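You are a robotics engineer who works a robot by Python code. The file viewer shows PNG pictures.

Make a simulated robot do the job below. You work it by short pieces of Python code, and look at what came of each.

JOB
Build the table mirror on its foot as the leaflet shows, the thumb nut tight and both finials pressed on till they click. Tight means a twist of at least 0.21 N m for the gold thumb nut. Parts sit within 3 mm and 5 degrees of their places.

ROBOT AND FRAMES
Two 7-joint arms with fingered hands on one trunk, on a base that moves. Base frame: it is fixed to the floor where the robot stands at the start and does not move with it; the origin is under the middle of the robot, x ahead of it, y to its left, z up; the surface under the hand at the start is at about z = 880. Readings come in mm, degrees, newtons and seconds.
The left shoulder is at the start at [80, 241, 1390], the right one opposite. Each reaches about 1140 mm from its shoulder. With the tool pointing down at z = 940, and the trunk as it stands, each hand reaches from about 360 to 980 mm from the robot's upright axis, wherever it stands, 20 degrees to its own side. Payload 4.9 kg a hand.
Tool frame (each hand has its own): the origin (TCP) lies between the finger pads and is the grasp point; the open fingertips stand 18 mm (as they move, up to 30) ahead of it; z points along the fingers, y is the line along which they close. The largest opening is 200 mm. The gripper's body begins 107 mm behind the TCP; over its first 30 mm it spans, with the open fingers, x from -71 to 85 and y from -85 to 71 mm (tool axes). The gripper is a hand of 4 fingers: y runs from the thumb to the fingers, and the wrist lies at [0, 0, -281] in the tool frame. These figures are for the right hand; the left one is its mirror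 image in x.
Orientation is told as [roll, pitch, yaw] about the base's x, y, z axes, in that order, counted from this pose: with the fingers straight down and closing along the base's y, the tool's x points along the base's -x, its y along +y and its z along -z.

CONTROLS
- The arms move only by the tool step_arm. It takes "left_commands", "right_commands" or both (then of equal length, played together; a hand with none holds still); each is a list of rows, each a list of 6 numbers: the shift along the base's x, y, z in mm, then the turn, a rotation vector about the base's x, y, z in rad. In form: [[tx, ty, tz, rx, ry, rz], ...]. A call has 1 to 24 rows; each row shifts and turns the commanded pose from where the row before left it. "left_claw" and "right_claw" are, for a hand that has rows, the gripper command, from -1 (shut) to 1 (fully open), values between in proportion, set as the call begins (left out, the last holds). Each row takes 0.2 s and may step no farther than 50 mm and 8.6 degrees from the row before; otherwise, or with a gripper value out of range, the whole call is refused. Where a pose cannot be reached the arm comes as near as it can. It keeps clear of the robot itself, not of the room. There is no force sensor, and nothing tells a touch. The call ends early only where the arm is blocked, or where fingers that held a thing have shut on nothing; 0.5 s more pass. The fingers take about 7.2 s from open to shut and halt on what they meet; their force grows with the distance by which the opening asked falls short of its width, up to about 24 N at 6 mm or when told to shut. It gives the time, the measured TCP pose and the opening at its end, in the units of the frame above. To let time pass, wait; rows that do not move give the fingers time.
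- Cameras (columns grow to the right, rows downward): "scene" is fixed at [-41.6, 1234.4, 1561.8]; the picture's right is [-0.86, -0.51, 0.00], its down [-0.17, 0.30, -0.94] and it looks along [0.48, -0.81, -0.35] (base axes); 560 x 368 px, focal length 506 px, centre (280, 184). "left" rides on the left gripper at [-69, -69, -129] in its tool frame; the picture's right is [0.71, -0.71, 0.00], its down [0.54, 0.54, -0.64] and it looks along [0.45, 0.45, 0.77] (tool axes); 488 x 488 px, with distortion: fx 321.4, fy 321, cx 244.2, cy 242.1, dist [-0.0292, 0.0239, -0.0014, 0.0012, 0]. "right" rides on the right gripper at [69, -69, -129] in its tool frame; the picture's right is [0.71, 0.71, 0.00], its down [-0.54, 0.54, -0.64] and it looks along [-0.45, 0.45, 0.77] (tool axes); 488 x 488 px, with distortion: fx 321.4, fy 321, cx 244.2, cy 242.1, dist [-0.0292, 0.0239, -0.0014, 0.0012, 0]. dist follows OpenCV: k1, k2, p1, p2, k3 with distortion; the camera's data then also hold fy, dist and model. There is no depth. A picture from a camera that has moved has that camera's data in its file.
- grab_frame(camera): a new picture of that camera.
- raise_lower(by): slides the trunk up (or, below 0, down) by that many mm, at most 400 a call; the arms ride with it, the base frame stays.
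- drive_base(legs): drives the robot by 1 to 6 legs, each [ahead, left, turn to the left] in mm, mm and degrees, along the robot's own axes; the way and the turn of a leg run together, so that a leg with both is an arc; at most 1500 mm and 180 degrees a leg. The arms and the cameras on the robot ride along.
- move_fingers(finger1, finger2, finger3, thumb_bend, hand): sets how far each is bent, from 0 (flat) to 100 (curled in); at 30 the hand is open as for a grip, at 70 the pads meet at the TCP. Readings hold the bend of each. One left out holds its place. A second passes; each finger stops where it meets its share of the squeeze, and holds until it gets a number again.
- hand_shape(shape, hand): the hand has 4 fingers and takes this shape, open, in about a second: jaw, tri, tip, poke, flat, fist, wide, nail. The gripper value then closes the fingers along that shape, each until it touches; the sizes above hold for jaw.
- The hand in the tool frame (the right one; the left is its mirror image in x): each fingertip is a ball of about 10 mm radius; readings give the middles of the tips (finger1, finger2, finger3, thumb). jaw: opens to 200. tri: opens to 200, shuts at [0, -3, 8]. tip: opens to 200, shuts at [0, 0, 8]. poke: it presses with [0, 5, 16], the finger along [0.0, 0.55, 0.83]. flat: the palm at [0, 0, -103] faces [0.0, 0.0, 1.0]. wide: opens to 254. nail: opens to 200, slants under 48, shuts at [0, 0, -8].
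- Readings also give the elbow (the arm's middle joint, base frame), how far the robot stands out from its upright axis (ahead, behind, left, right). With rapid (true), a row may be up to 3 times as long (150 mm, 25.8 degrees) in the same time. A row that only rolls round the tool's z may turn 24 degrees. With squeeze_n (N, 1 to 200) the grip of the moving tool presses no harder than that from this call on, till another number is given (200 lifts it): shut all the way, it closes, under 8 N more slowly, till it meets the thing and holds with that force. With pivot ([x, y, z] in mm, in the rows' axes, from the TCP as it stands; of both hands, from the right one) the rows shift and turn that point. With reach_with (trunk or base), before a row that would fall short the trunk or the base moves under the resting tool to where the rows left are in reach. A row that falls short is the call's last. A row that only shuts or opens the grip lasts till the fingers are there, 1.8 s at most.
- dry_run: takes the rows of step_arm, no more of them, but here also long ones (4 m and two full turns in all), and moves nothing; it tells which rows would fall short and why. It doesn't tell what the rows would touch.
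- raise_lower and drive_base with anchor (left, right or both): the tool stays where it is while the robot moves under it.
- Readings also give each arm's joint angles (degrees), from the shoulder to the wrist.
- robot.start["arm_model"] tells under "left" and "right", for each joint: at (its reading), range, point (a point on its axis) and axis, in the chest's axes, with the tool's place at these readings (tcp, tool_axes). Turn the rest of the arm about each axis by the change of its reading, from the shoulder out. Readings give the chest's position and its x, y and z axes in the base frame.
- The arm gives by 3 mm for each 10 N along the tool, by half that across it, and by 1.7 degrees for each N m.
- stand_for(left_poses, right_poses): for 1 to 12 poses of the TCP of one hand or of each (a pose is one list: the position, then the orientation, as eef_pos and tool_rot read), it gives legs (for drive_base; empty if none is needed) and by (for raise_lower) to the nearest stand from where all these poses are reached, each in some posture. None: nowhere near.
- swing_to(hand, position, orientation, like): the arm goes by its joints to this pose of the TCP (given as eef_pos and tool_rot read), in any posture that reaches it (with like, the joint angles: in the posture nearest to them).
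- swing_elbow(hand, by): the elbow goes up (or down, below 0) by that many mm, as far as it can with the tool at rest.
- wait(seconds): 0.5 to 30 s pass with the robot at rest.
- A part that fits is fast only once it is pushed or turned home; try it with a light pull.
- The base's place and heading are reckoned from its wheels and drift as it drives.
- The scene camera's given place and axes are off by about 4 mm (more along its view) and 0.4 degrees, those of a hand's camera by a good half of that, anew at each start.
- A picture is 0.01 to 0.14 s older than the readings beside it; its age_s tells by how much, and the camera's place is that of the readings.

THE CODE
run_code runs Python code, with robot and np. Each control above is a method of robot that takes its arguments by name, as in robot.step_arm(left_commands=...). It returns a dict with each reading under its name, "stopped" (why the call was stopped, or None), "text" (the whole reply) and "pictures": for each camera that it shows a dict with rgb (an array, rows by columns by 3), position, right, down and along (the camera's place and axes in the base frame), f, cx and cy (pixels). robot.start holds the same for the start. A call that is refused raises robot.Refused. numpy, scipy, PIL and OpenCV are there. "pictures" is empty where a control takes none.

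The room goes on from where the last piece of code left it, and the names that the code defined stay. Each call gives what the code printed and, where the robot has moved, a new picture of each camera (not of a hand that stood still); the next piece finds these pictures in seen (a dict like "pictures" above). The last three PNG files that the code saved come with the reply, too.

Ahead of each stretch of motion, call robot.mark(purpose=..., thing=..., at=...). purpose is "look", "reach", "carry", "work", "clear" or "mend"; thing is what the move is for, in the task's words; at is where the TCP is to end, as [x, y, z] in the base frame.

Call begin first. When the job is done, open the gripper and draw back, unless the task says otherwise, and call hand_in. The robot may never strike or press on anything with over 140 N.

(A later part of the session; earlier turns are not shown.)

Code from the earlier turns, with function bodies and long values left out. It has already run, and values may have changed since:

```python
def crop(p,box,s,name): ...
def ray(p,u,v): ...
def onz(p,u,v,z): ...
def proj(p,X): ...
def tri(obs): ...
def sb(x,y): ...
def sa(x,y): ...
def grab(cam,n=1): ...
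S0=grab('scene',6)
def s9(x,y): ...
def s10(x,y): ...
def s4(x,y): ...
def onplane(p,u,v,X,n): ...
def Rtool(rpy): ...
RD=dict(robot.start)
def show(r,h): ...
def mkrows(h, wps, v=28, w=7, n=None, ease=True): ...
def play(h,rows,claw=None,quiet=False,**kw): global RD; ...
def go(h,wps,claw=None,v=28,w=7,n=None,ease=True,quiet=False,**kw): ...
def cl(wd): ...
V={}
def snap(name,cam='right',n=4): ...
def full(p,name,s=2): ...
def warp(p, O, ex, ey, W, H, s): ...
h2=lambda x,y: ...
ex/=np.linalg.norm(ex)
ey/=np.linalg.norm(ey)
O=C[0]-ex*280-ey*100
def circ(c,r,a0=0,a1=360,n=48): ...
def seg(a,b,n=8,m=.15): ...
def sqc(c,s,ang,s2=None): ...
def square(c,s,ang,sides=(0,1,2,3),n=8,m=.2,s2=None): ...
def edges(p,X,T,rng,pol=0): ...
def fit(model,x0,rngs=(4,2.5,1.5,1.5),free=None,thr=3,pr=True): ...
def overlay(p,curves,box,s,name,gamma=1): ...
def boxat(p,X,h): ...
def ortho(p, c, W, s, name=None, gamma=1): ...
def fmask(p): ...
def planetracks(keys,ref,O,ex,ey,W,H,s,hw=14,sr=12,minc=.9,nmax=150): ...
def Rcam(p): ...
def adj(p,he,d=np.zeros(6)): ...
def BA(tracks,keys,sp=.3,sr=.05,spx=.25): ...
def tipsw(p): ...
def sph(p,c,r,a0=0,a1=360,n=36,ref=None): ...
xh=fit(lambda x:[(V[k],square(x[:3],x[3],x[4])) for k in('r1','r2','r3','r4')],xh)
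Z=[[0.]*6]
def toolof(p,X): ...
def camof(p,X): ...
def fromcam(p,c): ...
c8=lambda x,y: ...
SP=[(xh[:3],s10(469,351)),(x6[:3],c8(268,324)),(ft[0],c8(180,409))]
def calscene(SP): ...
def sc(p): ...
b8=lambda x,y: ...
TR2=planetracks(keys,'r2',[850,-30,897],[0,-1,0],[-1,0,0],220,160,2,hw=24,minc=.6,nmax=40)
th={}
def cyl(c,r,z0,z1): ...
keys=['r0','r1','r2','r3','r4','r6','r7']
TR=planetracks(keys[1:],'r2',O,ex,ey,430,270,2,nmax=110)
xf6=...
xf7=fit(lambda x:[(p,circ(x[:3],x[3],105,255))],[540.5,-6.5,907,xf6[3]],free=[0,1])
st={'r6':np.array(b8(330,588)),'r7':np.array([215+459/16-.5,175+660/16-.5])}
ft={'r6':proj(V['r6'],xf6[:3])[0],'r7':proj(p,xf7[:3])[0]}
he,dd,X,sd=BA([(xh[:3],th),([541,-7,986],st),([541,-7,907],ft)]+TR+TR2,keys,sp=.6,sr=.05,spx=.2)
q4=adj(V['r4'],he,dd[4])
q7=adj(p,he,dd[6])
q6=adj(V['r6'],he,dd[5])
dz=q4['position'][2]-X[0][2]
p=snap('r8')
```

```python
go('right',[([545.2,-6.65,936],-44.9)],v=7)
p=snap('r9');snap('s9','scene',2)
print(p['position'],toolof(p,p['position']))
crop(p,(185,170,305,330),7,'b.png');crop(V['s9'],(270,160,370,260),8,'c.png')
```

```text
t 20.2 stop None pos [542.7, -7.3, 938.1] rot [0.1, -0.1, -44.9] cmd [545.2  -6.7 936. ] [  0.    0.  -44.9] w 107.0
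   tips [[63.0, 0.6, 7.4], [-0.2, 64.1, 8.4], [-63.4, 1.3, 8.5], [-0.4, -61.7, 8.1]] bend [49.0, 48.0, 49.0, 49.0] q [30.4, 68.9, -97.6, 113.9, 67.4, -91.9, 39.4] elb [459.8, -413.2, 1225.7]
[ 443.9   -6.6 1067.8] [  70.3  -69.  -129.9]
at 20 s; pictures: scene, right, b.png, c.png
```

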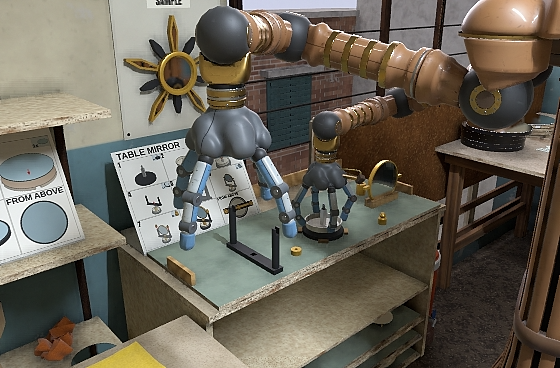

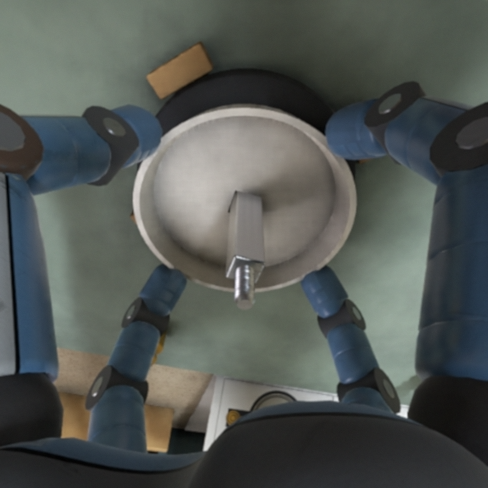

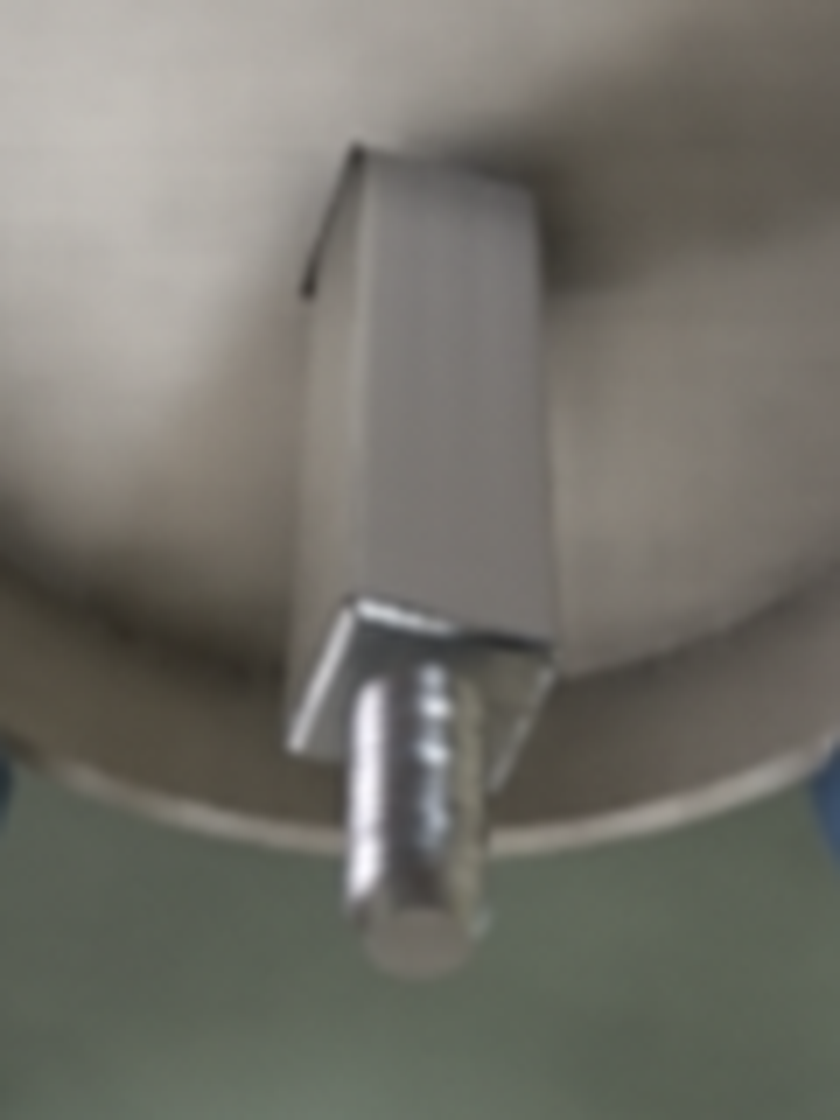

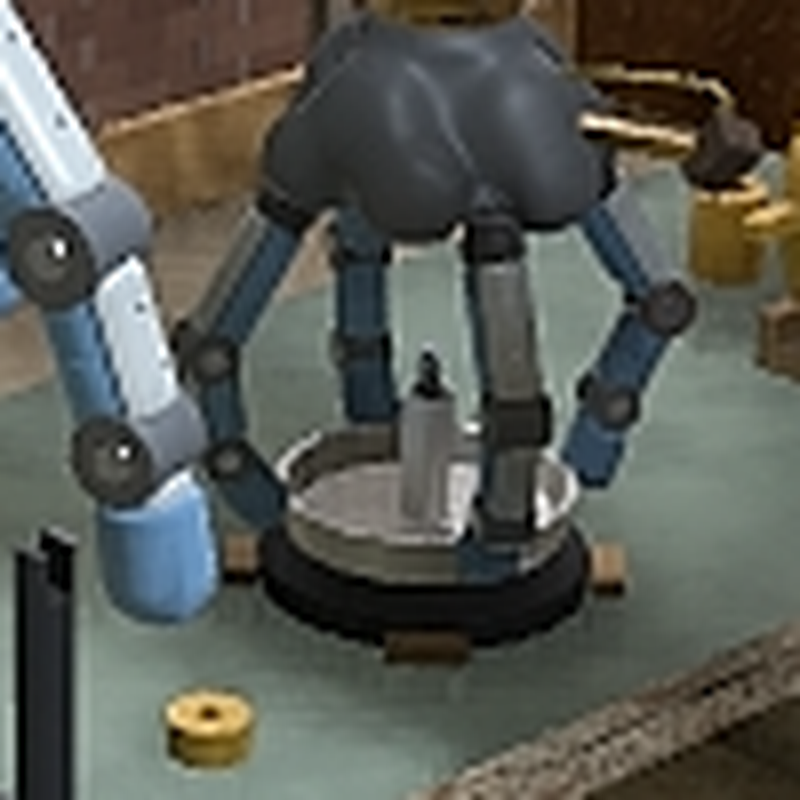

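```python
go('right',[([545.2,-6.65,934.8],-44.9)],quiet=True);print(RD['right_eef_pos'])
robot.mark(purpose='clear',thing='dish',at=[545,-7,1020])
play('right',Z,claw=cl(124))
p=snap('r10')
SP2=SP+[([541.1,-6,988],c8(429,428))]
SC=calscene(SP2);S=sc(S0)
for n,(u,v),z in [('nut',s9(146,620),914),('yokeA',s10(118,570),900),('yokeB',s10(595,850),900),('yokeC',s10(680,808),900),('yokehole',s10(385,642),910),('fin1',s9(920,388),900),('sleeve',s9(728,125),900),('standA',s9(828,255),900),('standA2',s9(760,228),900),('standB',s9(1062,150),900),
  ('tab FR',sb(1125,325),897),('tab BR',sb(610,155),897),('blockR',sb(960,272),897)]:
    print(n,onz(S,u,v,z))
a=(onz(S,*s9(828,255),900)+onz(S,*s9(760,228),900))/2;d=onz(S,*s9(1062,150),900)-onz(S,*s9(828,255),900);nm=np.array([-d[1],d[0],0])
for q in[(720,238),(905,177),(828,100)]: print(onplane(S,*(np.array(sb(*q))-.5),a,nm))
s=onz(S,*s9(728,125),900);print(onplane(S,*s9(730,30),s,(s-S['position'])*[1,1,0]))
crop(S0,(345,145,455,235),11,'a.png');crop(p,(185,170,305,330),7,'b.png')
```

```text
[542.9, -7.6, 938.2]
t 22.0 stop None pos [543.3, -7.7, 935.9] rot [-0.1, -0.3, -44.9] cmd [545.2  -6.7 934.8] [  0.    0.  -44.9] w 123.2
   tips [[72.2, -0.1, 8.0], [0.2, 70.7, 8.4], [-71.1, 1.1, 8.2], [0.6, -72.6, 7.3]] bend [45.0, 45.0, 45.0, 45.0] q [30.4, 68.7, -97.9, 113.7, 67.0, -91.7, 39.3] elb [458.7, -414.7, 1225.5]
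[2.64, -0.39, -2.14, -0.48, -0.1, 0.14] [-0.  -0.2  0.4 -0.  -0.5  0.5  0.1 -0.2]
nut [541. 160. 914.]
yokeA [726.9 224.6 900. ]
yokeB [533.7 286.3 900. ]
yokeC [525.6 257.7 900. ]
yokehole [629.  237.3 910. ]
fin1 [ 405.6 -144.1  900. ]
sleeve [ 554.6 -338.8  900. ]
standA [ 474.3 -236.8  900. ]
standA2 [ 505.2 -248.1  900. ]
standB [ 433.  -379.1  900. ]
tab FR [ 272.4 -389.6  897. ]
tab BR [ 712.5 -535.3  897. ]
blockR [ 396.2 -428.1  897. ]
[ 497.9 -214.4  976.1]
[ 439.5 -415.4  966.3]
[ 467.4 -319.3 1045.3]
[ 555.9 -338.3  939.8]
at 22 s; pictures: scene, right, a.png, b.png
```

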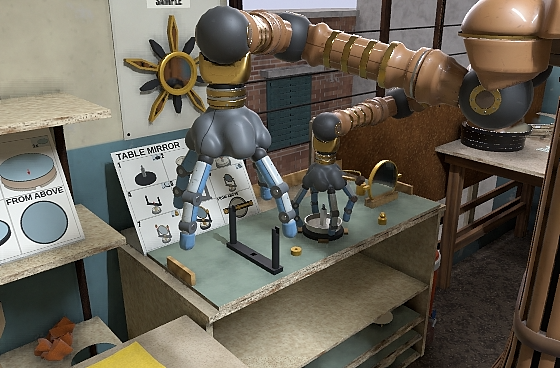

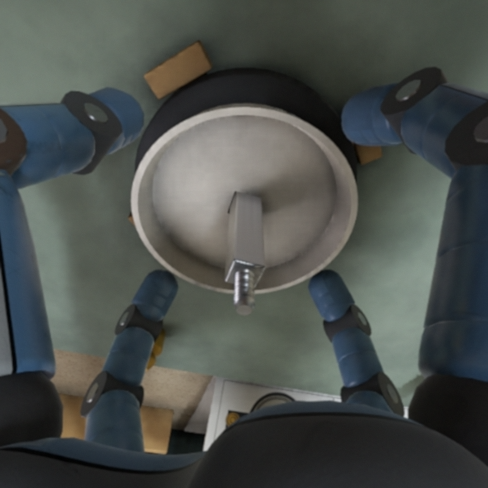

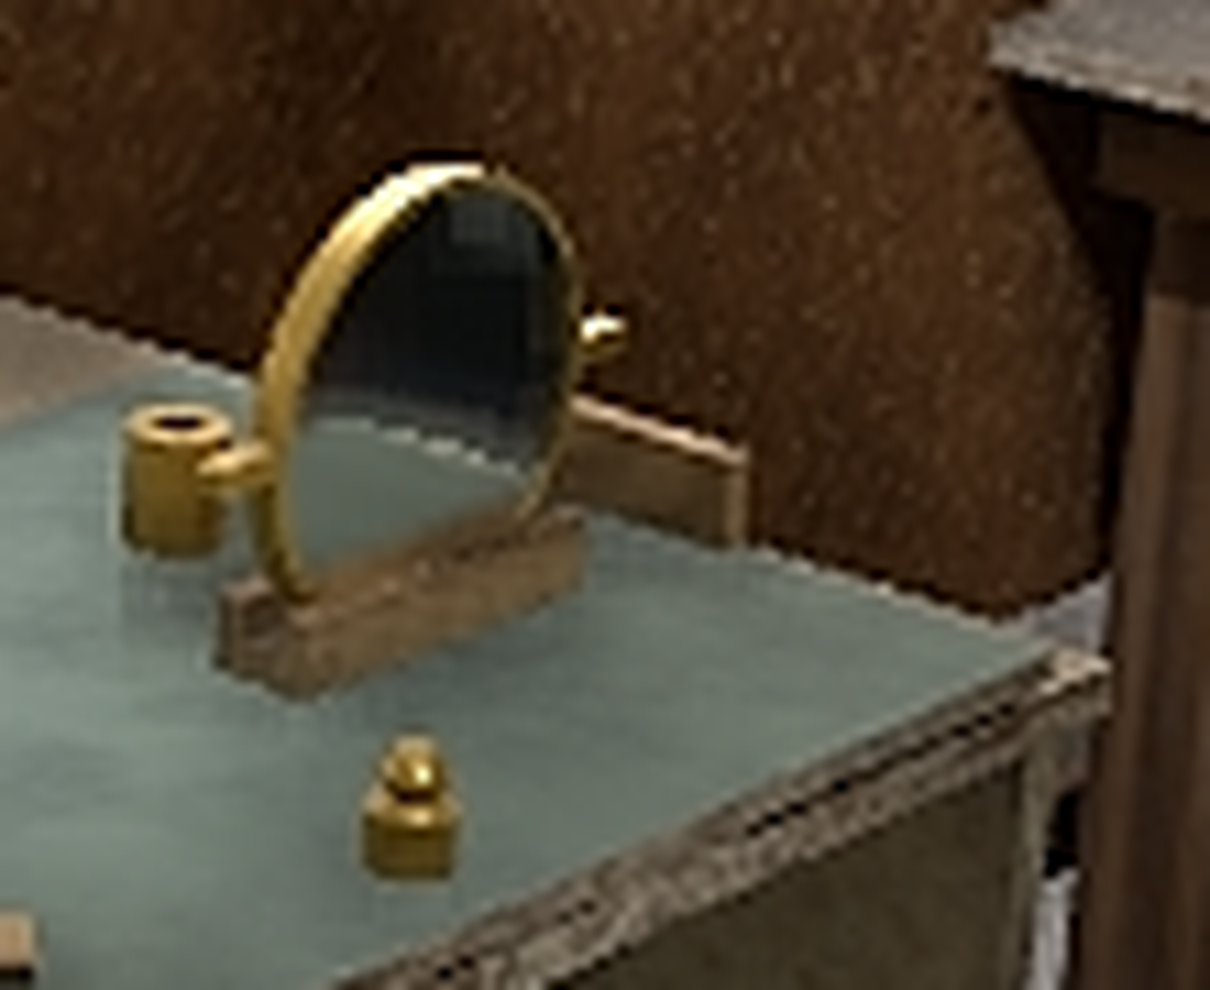

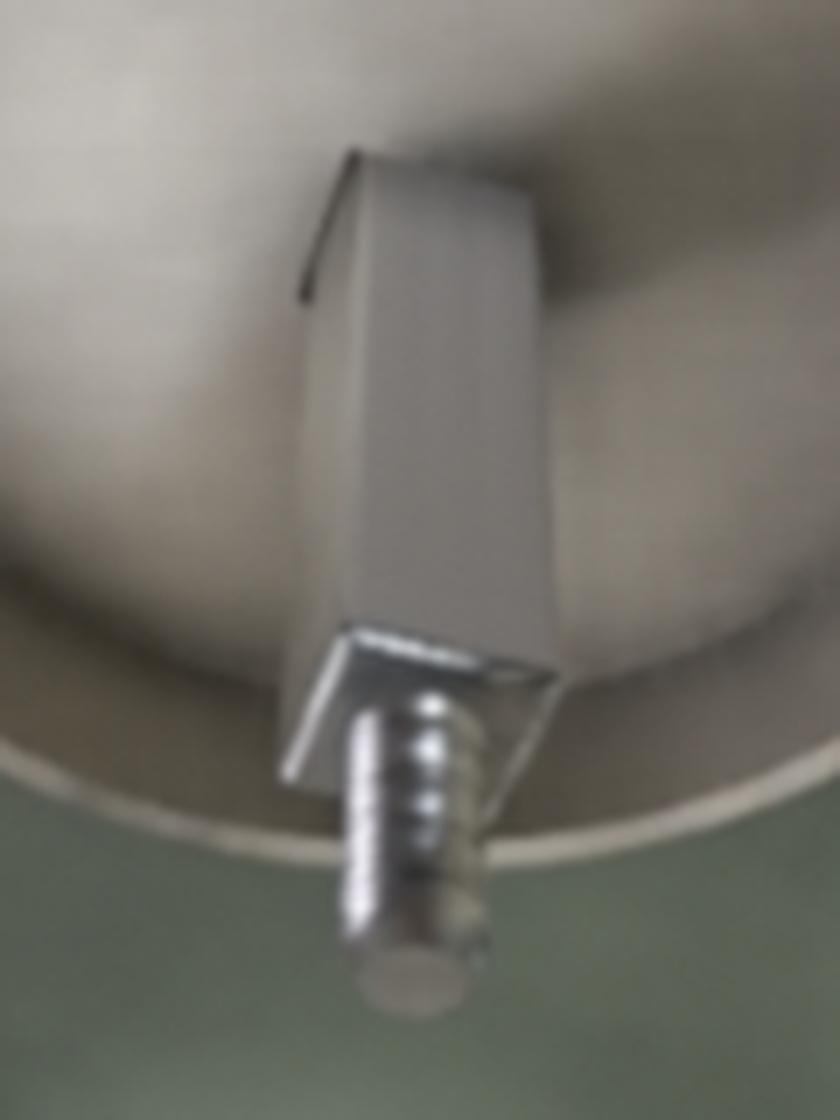

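```python
rows=mkrows('right',[([545,-7,985],-45),([555,-25,1035],-58),([585,-150,1085],-112)],v=24)
print(len(rows),robot.dry_run(right_commands=rows)['text'])
robot.mark(purpose='reach',thing='sleeve',at=[555,-339,934])
play('right',rows)
p=snap('r11');full(p,'a.png',2.5)
go('right',[([568,-335,1080],-152)],claw=cl(80),v=26)
p=snap('r12');full(p,'b.png',2.5);snap('s12','scene',2)
```

```text
15 every row is in reach
right fingertips at the last pose, as now bent (base frame): [[610.0, -84.0, 1078.0], [649.0, -177.0, 1078.0], [558.0, -217.0, 1078.0], [517.0, -123.0, 1078.0]]
t 26.2 stop None pos [582.3, -152.5, 1084.3] rot [-0.1, 0.0, -111.9] cmd [ 585. -150. 1085.] [   0.    0. -112.] w 123.3
   tips [[72.2, -0.1, 8.0], [0.2, 70.7, 8.4], [-71.1, 1.1, 8.2], [0.6, -72.6, 7.3]] bend [45.0, 45.0, 45.0, 45.0] q [46.1, 80.3, -86.5, 119.7, 83.0, -97.8, 94.7] elb [416.9, -528.1, 1317.6]
t 28.7 stop None pos [565.8, -335.3, 1080.1] rot [-0.3, 0.0, -152.1] cmd [ 568. -335. 1080.] [   0.    0. -152.] w 80.1
   tips [[49.2, 0.4, 8.1], [0.4, 48.3, 8.7], [-50.3, 0.1, 8.3], [0.2, -50.3, 8.1]] bend [54.0, 54.0, 54.0, 54.0] q [68.6, 78.3, -86.1, 122.0, 82.0, -99.2, 114.4] elb [280.5, -634.1, 1301.9]
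at 29 s; pictures: scene, right, a.png, b.png
```

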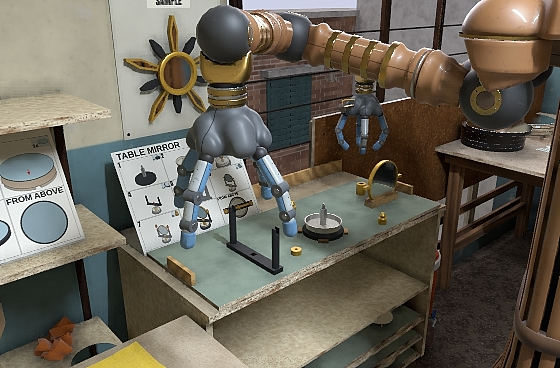

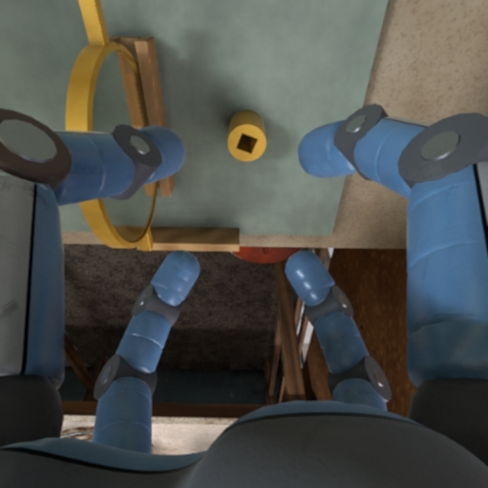

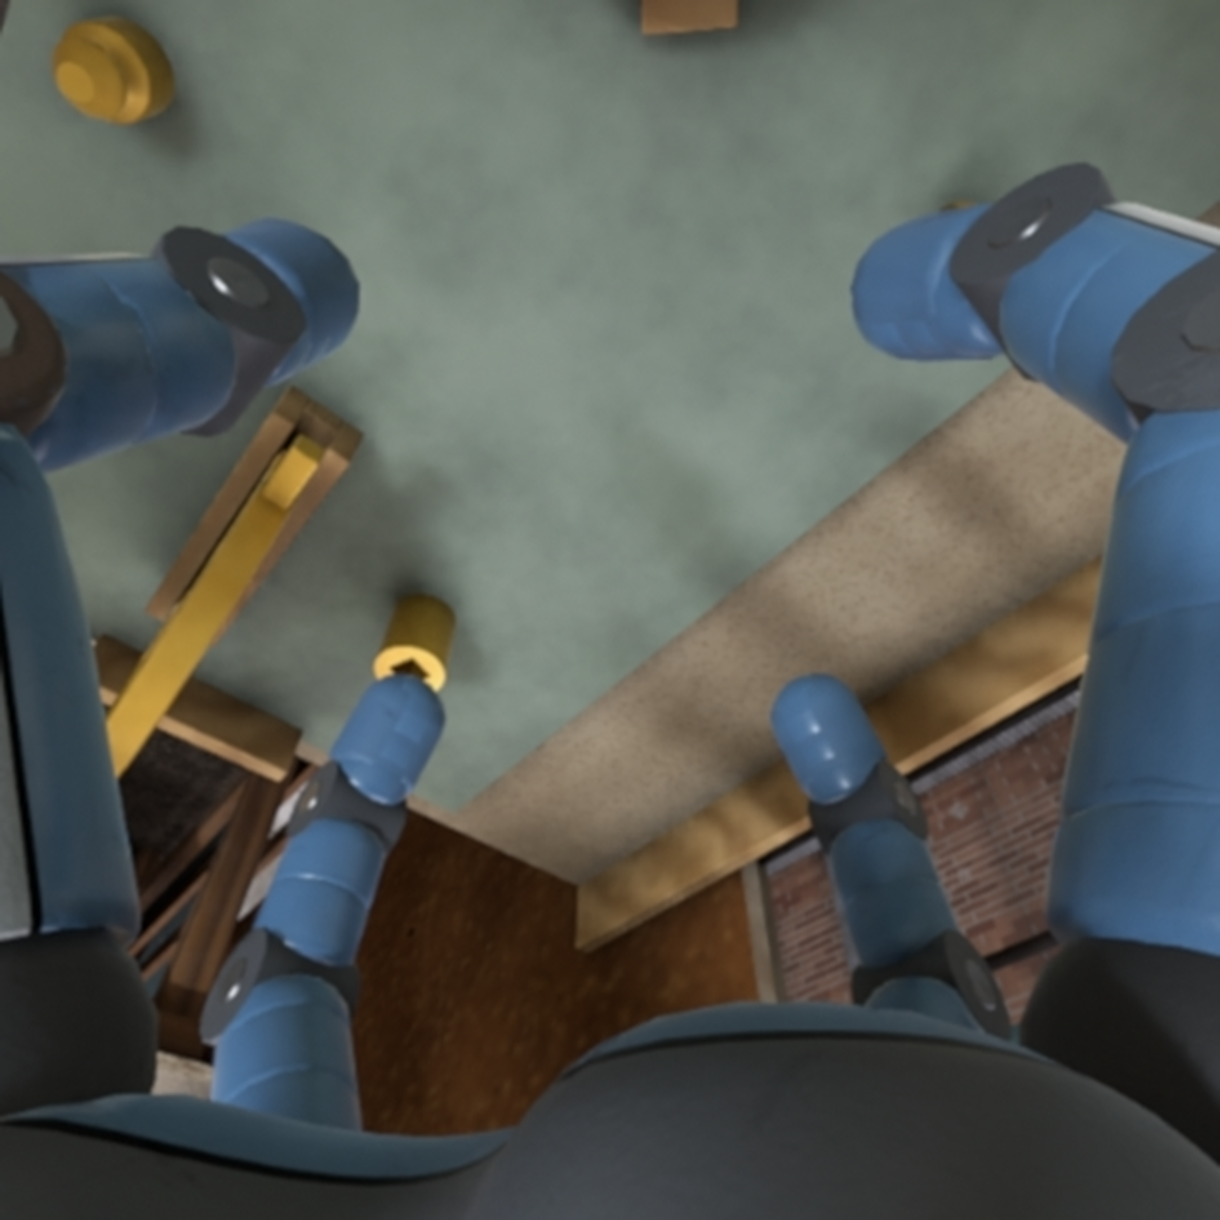

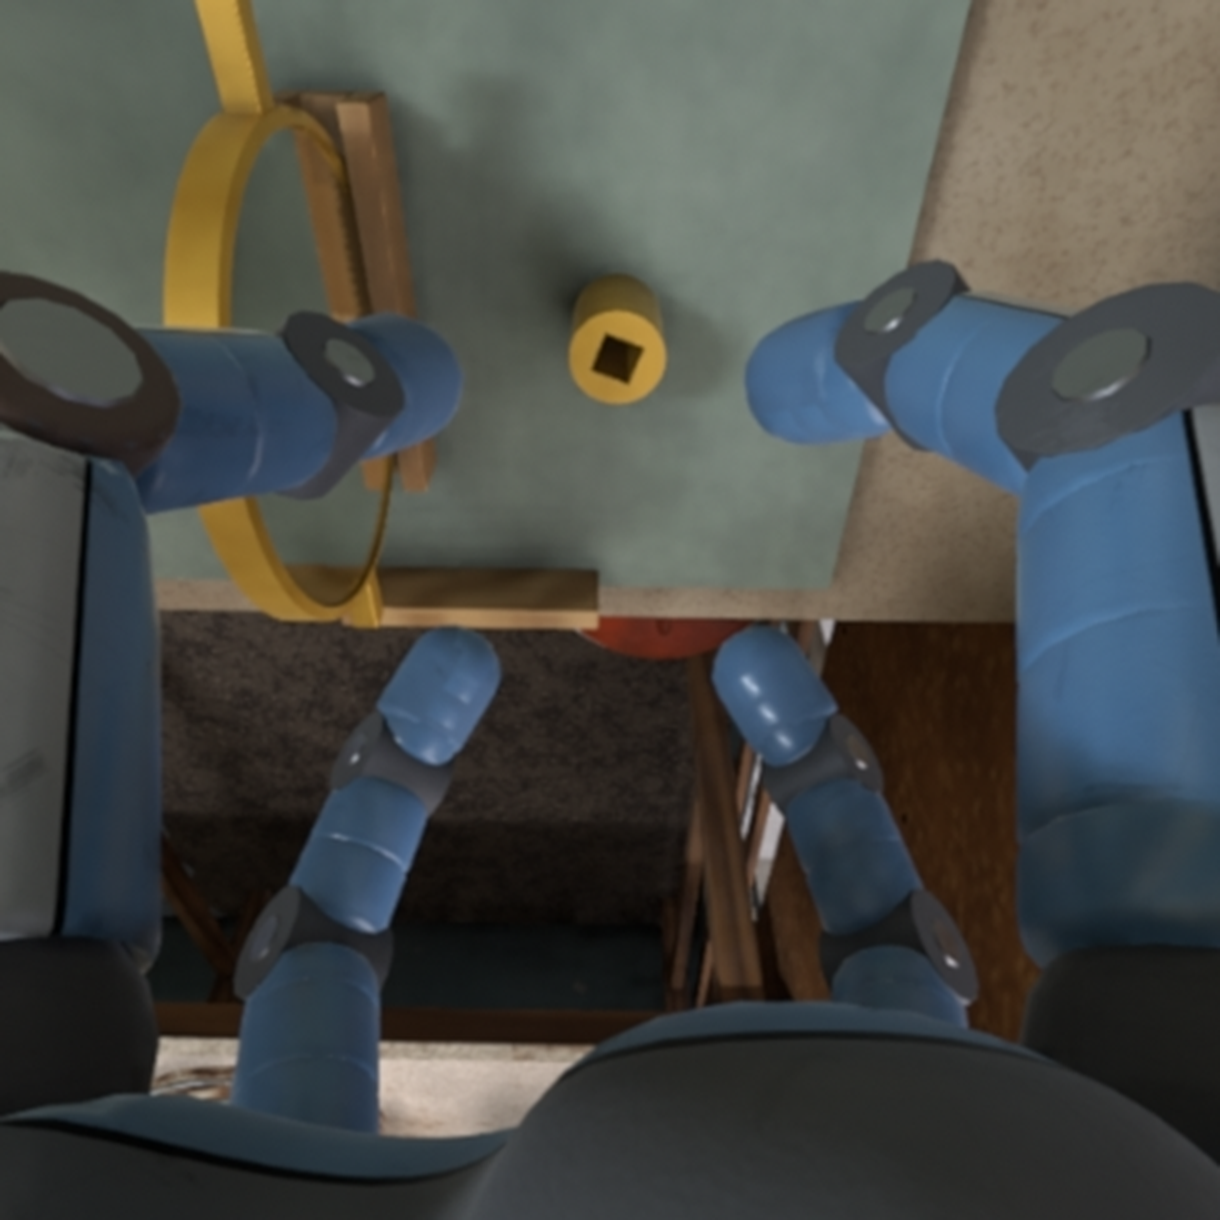

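```python
f25=lambda x,y:(x/2.5-.5,y/2.5-.5)
a,b=V['r11'],V['r12']
T=tri([(a,*f25(410,670)),(b,*f25(618,357))]);print(T)
xs=fit(lambda x:[(b,circ(x[:3],x[3])),(a,circ(x[:3],x[3],-20,170))],[*T[0],15])
xsh=fit(lambda x:[(b,square(x[:3],x[3],x[4]))],[*xs[:3],14.5,55],free=[0,1,3,4])
xsb=fit(lambda x:[(b,circ(x[:3],x[3],10,135)),(a,circ(x[:3],x[3],20,160))],[xs[0],xs[1],900,xs[3]],free=[2])
# mirror: near top pin root corners, far pin end
print(tri([(a,*f25(262,492)),(b,*f25(222,112))]),tri([(a,*f25(283,505)),(b,*f25(259,115))]))
for q in [(300,447),(322,460)]: print(onz(a,*f25(*q),982))
for q in [(342,622),(372,626)]: print(onz(b,*f25(*q),982))
print('fin1',onz(a,*f25(75,82),930))
overlay(b,[circ(xs[:3],xs[3]),square(xsh[:3],xsh[3],xsh[4]),circ(xsb[:3],xsb[3])],boxat(b,xs[:3],45),10,'a.png')
crop(V['s12'],(325,70,415,210),8,'b.png')
```

```text
(array([ 561.2, -352.8,  932. ]), [0.8063620654247785, 0.8063620654249877])
fit [561.48, -352.79, 933.34, 17.11] n 96 mad px 0.29
fit [561.71, -352.8, 933.34, 14.33, 51.52] n 32 mad px 0.04
fit [561.48, -352.79, 893.59, 17.11] n 96 mad px 0.37
(array([ 489.1, -244.8,  973. ]), [0.27300407365286744, 0.27300407365284823]) (array([ 496.8, -248.2,  971.7]), [0.6147821628372502, 0.6147821628371396])
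[ 500.1 -215.6  982. ]
[ 507.6 -217.6  982. ]
[ 439.1 -400.5  982. ]
[ 448.9 -405.6  982. ]
fin1 [ 408.3 -152.6  930. ]
at 29 s; pictures: a.png, b.png
```

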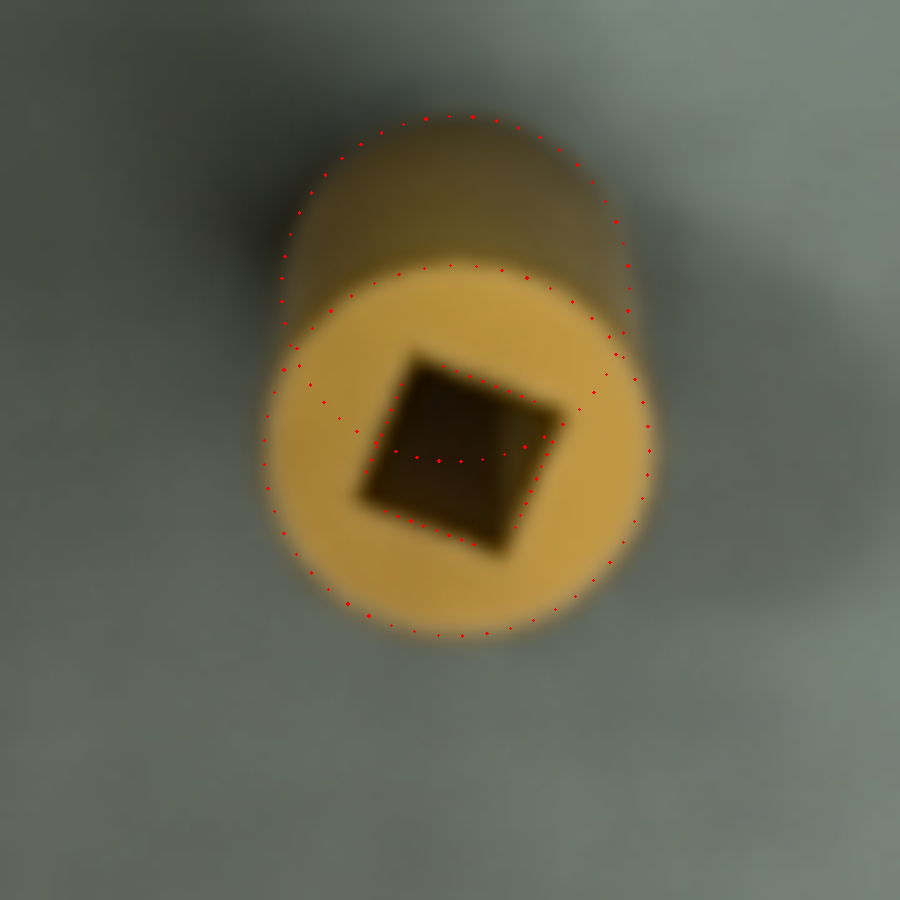

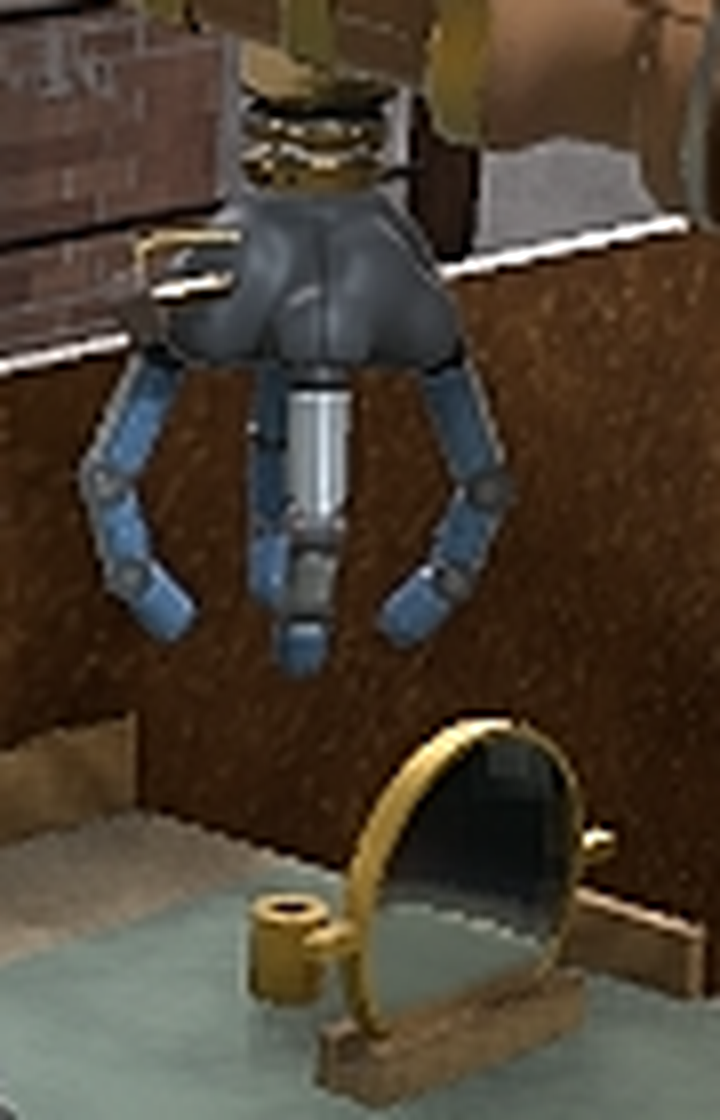

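```python
go('right',[([564,-352.5,1020],-152),([563.9,-352.5,934],-152)],claw=cl(56),v=18)
p=snap('r13');print(p['position'],toolof(p,p['position']))
HE=np.array([0,0,0,-.23,.07,.1])
a,b,c=[adj(V[k],HE) for k in('r11','r12','r13')]
full(p,'a.png',2.5)
```

```text
t 31.9 stop None pos [564.1, -352.4, 933.4] rot [-0.2, 0.0, -152.0] cmd [ 563.9 -352.5  934. ] [   0.    0. -152.] w 56.6
   tips [[36.9, 0.7, 7.3], [0.8, 37.7, 7.6], [-36.8, 0.1, 8.3], [0.1, -37.3, 6.8]] bend [59.0, 59.0, 59.0, 59.0] q [72.3, 70.0, -100.3, 117.0, 67.5, -90.2, 108.5] elb [248.3, -626.4, 1229.5]
[ 590.8 -259.3 1063.6] [  67.3  -70.1 -130. ]
at 32 s; pictures: scene, right, a.png
```

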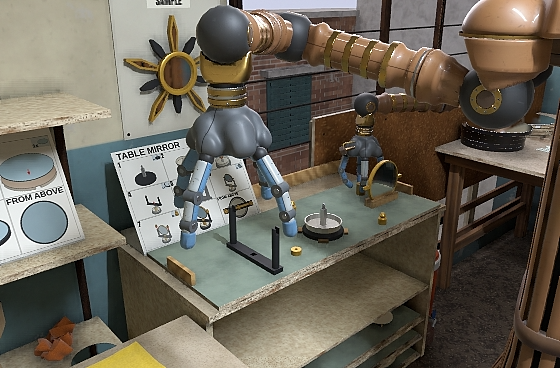

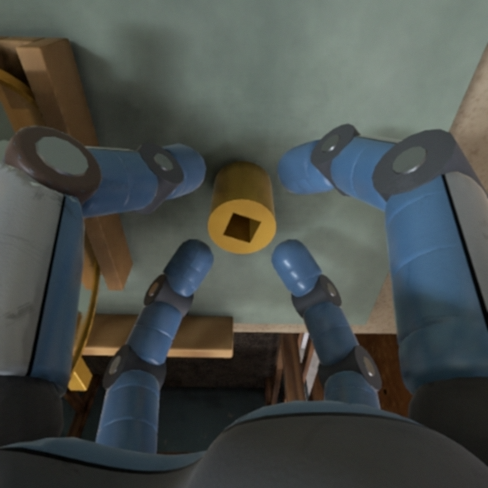

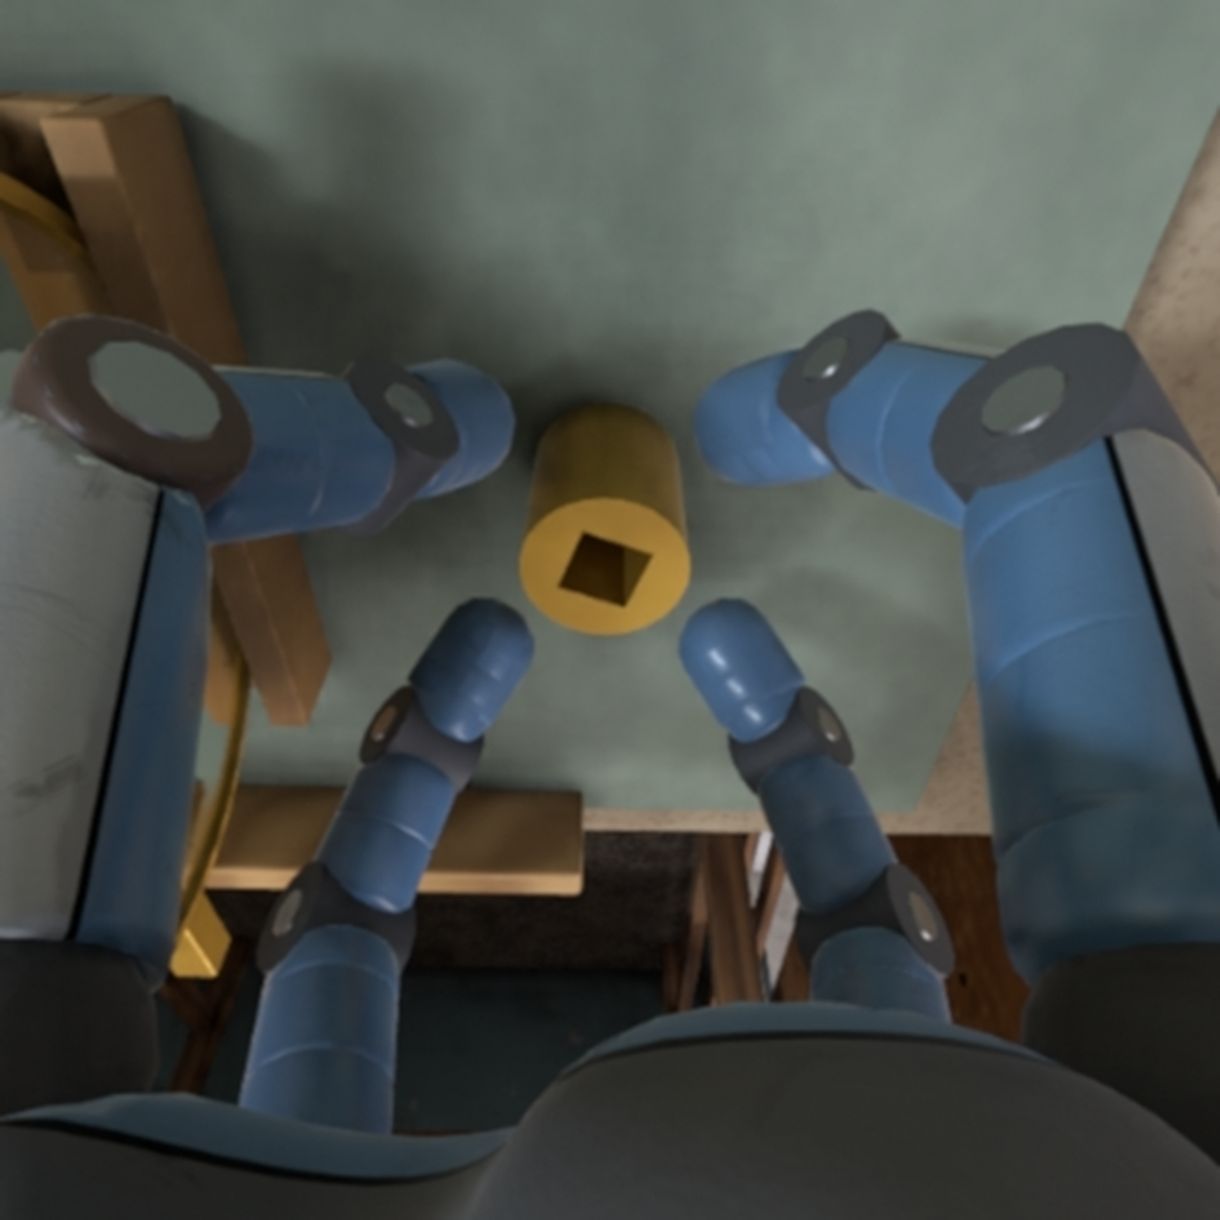

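```python
def sleeve_m(v,x,az): return [(v,circ(x[:3],x[3])),(v,circ([x[0],x[1],x[2]-x[4]],x[3],az-60,az+60,20))]
x0=[*onz(c,*f25(605,568),938),17,40]
x13=fit(lambda x:sleeve_m(c,x,73),x0,free=[0,1,2,4])
x12=fit(lambda x:sleeve_m(b,x,73),[*onz(b,*f25(618,357),936),17,40],free=[0,1,2,4])
xs=fit(lambda x:sleeve_m(c,x,73)+sleeve_m(b,x,73),x13)
fit(lambda x:[(c,square(x[:3],x[3],x[4]))],[*x13[:3],14.5,52],free=[0,1,3,4])
CM=np.mean([toolof(V[k],V[k]['position']) for k in V if k[0]=='r'],0);print(CM)
def tcpc(p): return p['position']-Rtool(p['rpy'])@CM
def intool(p,X): return Rtool(p['rpy']).T@(np.array(X)-tcpc(p))
print(tcpc(c),intool(c,x13[:3]))
for k in V:
    if k[0]=='r': print(k,V[k]['tcp']-V[k]['cmd'][0],tcpc(V[k])-V[k]['cmd'][0])
```

```text
fit [561.03, -352.19, 936.69, 17.0, 39.72] n 68 mad px 0.09
fit [562.32, -352.64, 937.06, 17.0, 38.74] n 68 mad px 0.08
fit [561.12, -352.58, 936.24, 17.05, 39.77] n 134 mad px 0.41
fit [560.99, -352.2, 936.69, 14.55, 51.46] n 32 mad px 0.08
[  70.1  -69.3 -129.4]
[ 561.2 -353.   933.9] [ 0.3 -0.8 -2.8]
r0 [0. 0. 0.] [-0.6  0.7  1. ]
r1 [-4.   3.9  1.6] [-4.5  3.6  1.6]
r2 [-2.9 -0.3  0.6] [-2.5 -0.1  1.1]
r3 [-3.2  0.5  0.3] [-4.4  1.   1.6]
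r4 [-1.5 -0.8  2.5] [-1.1 -1.1  2. ]
r5 [-1.5 -0.7  2.3] [-1.1 -0.8  1.9]
r6 [-2.3 -0.1  0.6] [-1.6  0.1  0. ]
r7 [-3.2 -0.9  1.1] [-3.6  0.6  0.5]
r8 [-1.7  0.1  1.7] [-1.5  0.4  1.7]
r9 [-2.5 -0.6  2.1] [-2.4 -0.4  2.6]
r10 [-1.9 -1.   1.1] [-1.4 -0.6  0.4]
r11 [-2.7 -2.5 -0.7] [-3.1  0.2 -0.4]
r12 [-2.2 -0.3  0.1] [-3.8 -0.4 -1.3]
r13 [ 0.2  0.1 -0.6] [-2.7 -0.5 -0.1]
at 32 s; pictures: none, as the robot has not moved
```

```python
play('right',Z,claw=-1,squeeze_n=15)
p=snap('r14');q=adj(p,HE)
x14=fit(lambda x:[(q,circ(x[:3],x[3]))],x13[:4],free=[0,1,2])
h14=fit(lambda x:[(q,square(x[:3],x[3],x[4]))],[*x14[:3],14.5,52],free=[0,1,3,4])
b14=fit(lambda x:[(q,circ(x[:3],x[3],73-28,73+28,16))],[x14[0],x14[1],x14[2]-40,17],free=[0,1])
print(intool(q,x14[:3]),intool(q,b14[:3]))
overlay(q,[circ(x14[:3],17),circ(b14[:3],17)],(180,140,310,270),8,'a.png')
```

```text
t 33.7 stop None pos [564.5, -352.1, 933.6] rot [-0.2, 0.0, -152.0] cmd [ 563.9 -352.5  934. ] [   0.    0. -152.] w 28.9
   tips [[24.6, -1.1, 6.4], [1.1, 24.0, 8.4], [-24.2, 0.7, 8.7], [-0.1, -24.1, 7.8]] bend [64.0, 64.0, 64.0, 64.0] q [72.2, 70.0, -100.2, 117.0, 67.6, -90.2, 108.5] elb [248.3, -626.4, 1229.5]
fit [561.64, -351.19, 937.66, 17.0] n 48 mad px 0.11
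fit [561.62, -351.16, 937.66, 14.53, 52.66] n 32 mad px 0.06
fit [561.86, -351.15, 897.66, 17.0] n 16 mad px 0.06
[ 0.8 -1.3 -3.5] [ 1.  -1.1 36.5]
at 34 s; pictures: scene, right, a.png
```

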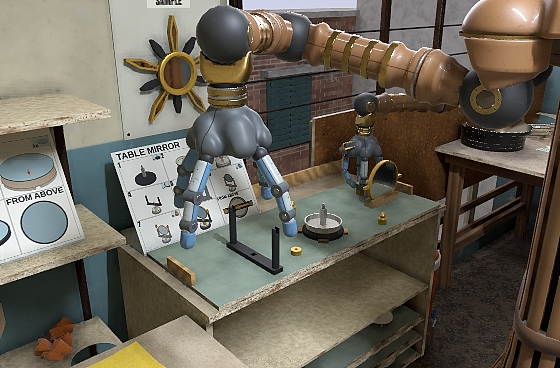

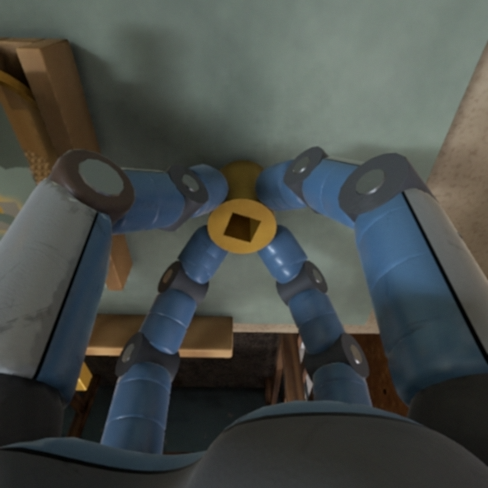

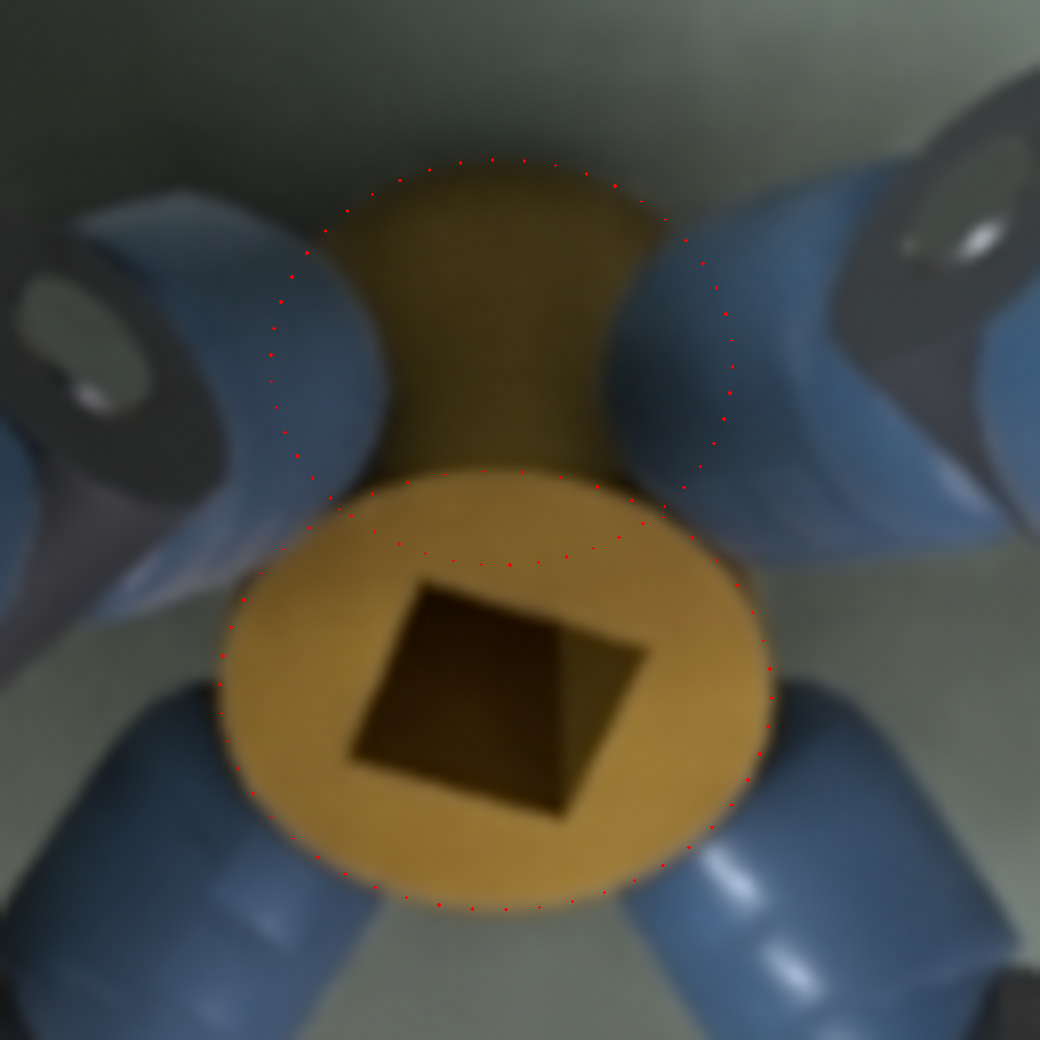

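```python
robot.mark(purpose='carry',thing='sleeve',at=[543,-7,958])
go('right',[([566,-350,975],-152),([577,-315,1025],-152),([578,-230,1042],-146),([548,-66,1038],-132.4)],v=25)
p=snap('r15');q=adj(p,HE)
def carry(q0,q1,X): return fromcam(q1,camof(q0,X))
q14=adj(V['r14'],HE)
x15=fit(lambda x:[(q,circ(x[:3],x[3]))],[*carry(q14,q,x14[:3]),17],free=[0,1,2])
h15=fit(lambda x:[(q,square(x[:3],x[3],x[4]))],[*x15[:3],14.5,72],free=[0,1,3,4])
b15=fit(lambda x:[(q,circ(x[:3],x[3],92.6-32,92.6+32,16))],[x15[0],x15[1],x15[2]-40,17],free=[0,1])
print(intool(q,x15[:3]),intool(q,b15[:3]),tcpc(q))
xp=fit(lambda x:[(q,square(x[:3],x[3],x[4]))],[542.3,-5.5,971,14,72.2],free=[0,1,3,4])
overlay(q,[square(xp[:3],xp[3],xp[4])],boxat(q,xp[:3],40),10,'a.png');full(p,'b.png',2.5)
```

```text
t 38.1 stop None pos [545.3, -65.1, 1038.4] rot [-0.3, 0.0, -132.3] cmd [ 548.  -66. 1038.] [   0.     0.  -132.4] w 29.2
   tips [[24.6, -1.1, 6.4], [-0.3, 24.2, 8.8], [-24.2, 0.7, 8.7], [-0.1, -24.1, 7.8]] bend [65.0, 64.0, 64.0, 64.0] q [37.2, 74.4, -89.3, 120.9, 76.9, -98.3, 125.0] elb [447.3, -469.0, 1271.7]
fit [542.75, -63.28, 1042.04, 17.0] n 48 mad px 0.14
fit [542.71, -63.22, 1042.04, 14.45, 72.03] n 32 mad px 0.05
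fit [543.01, -63.65, 1002.04, 17.0] n 16 mad px 0.06
[ 0.6 -1.5 -4.3] [ 0.5 -0.9 35.7] [ 543.4  -64.8 1037.7]
fit [543.99, -5.64, 971.0, 13.73, 80.28] n 25 mad px 0.26
at 38 s; pictures: scene, right, a.png, b.png
```

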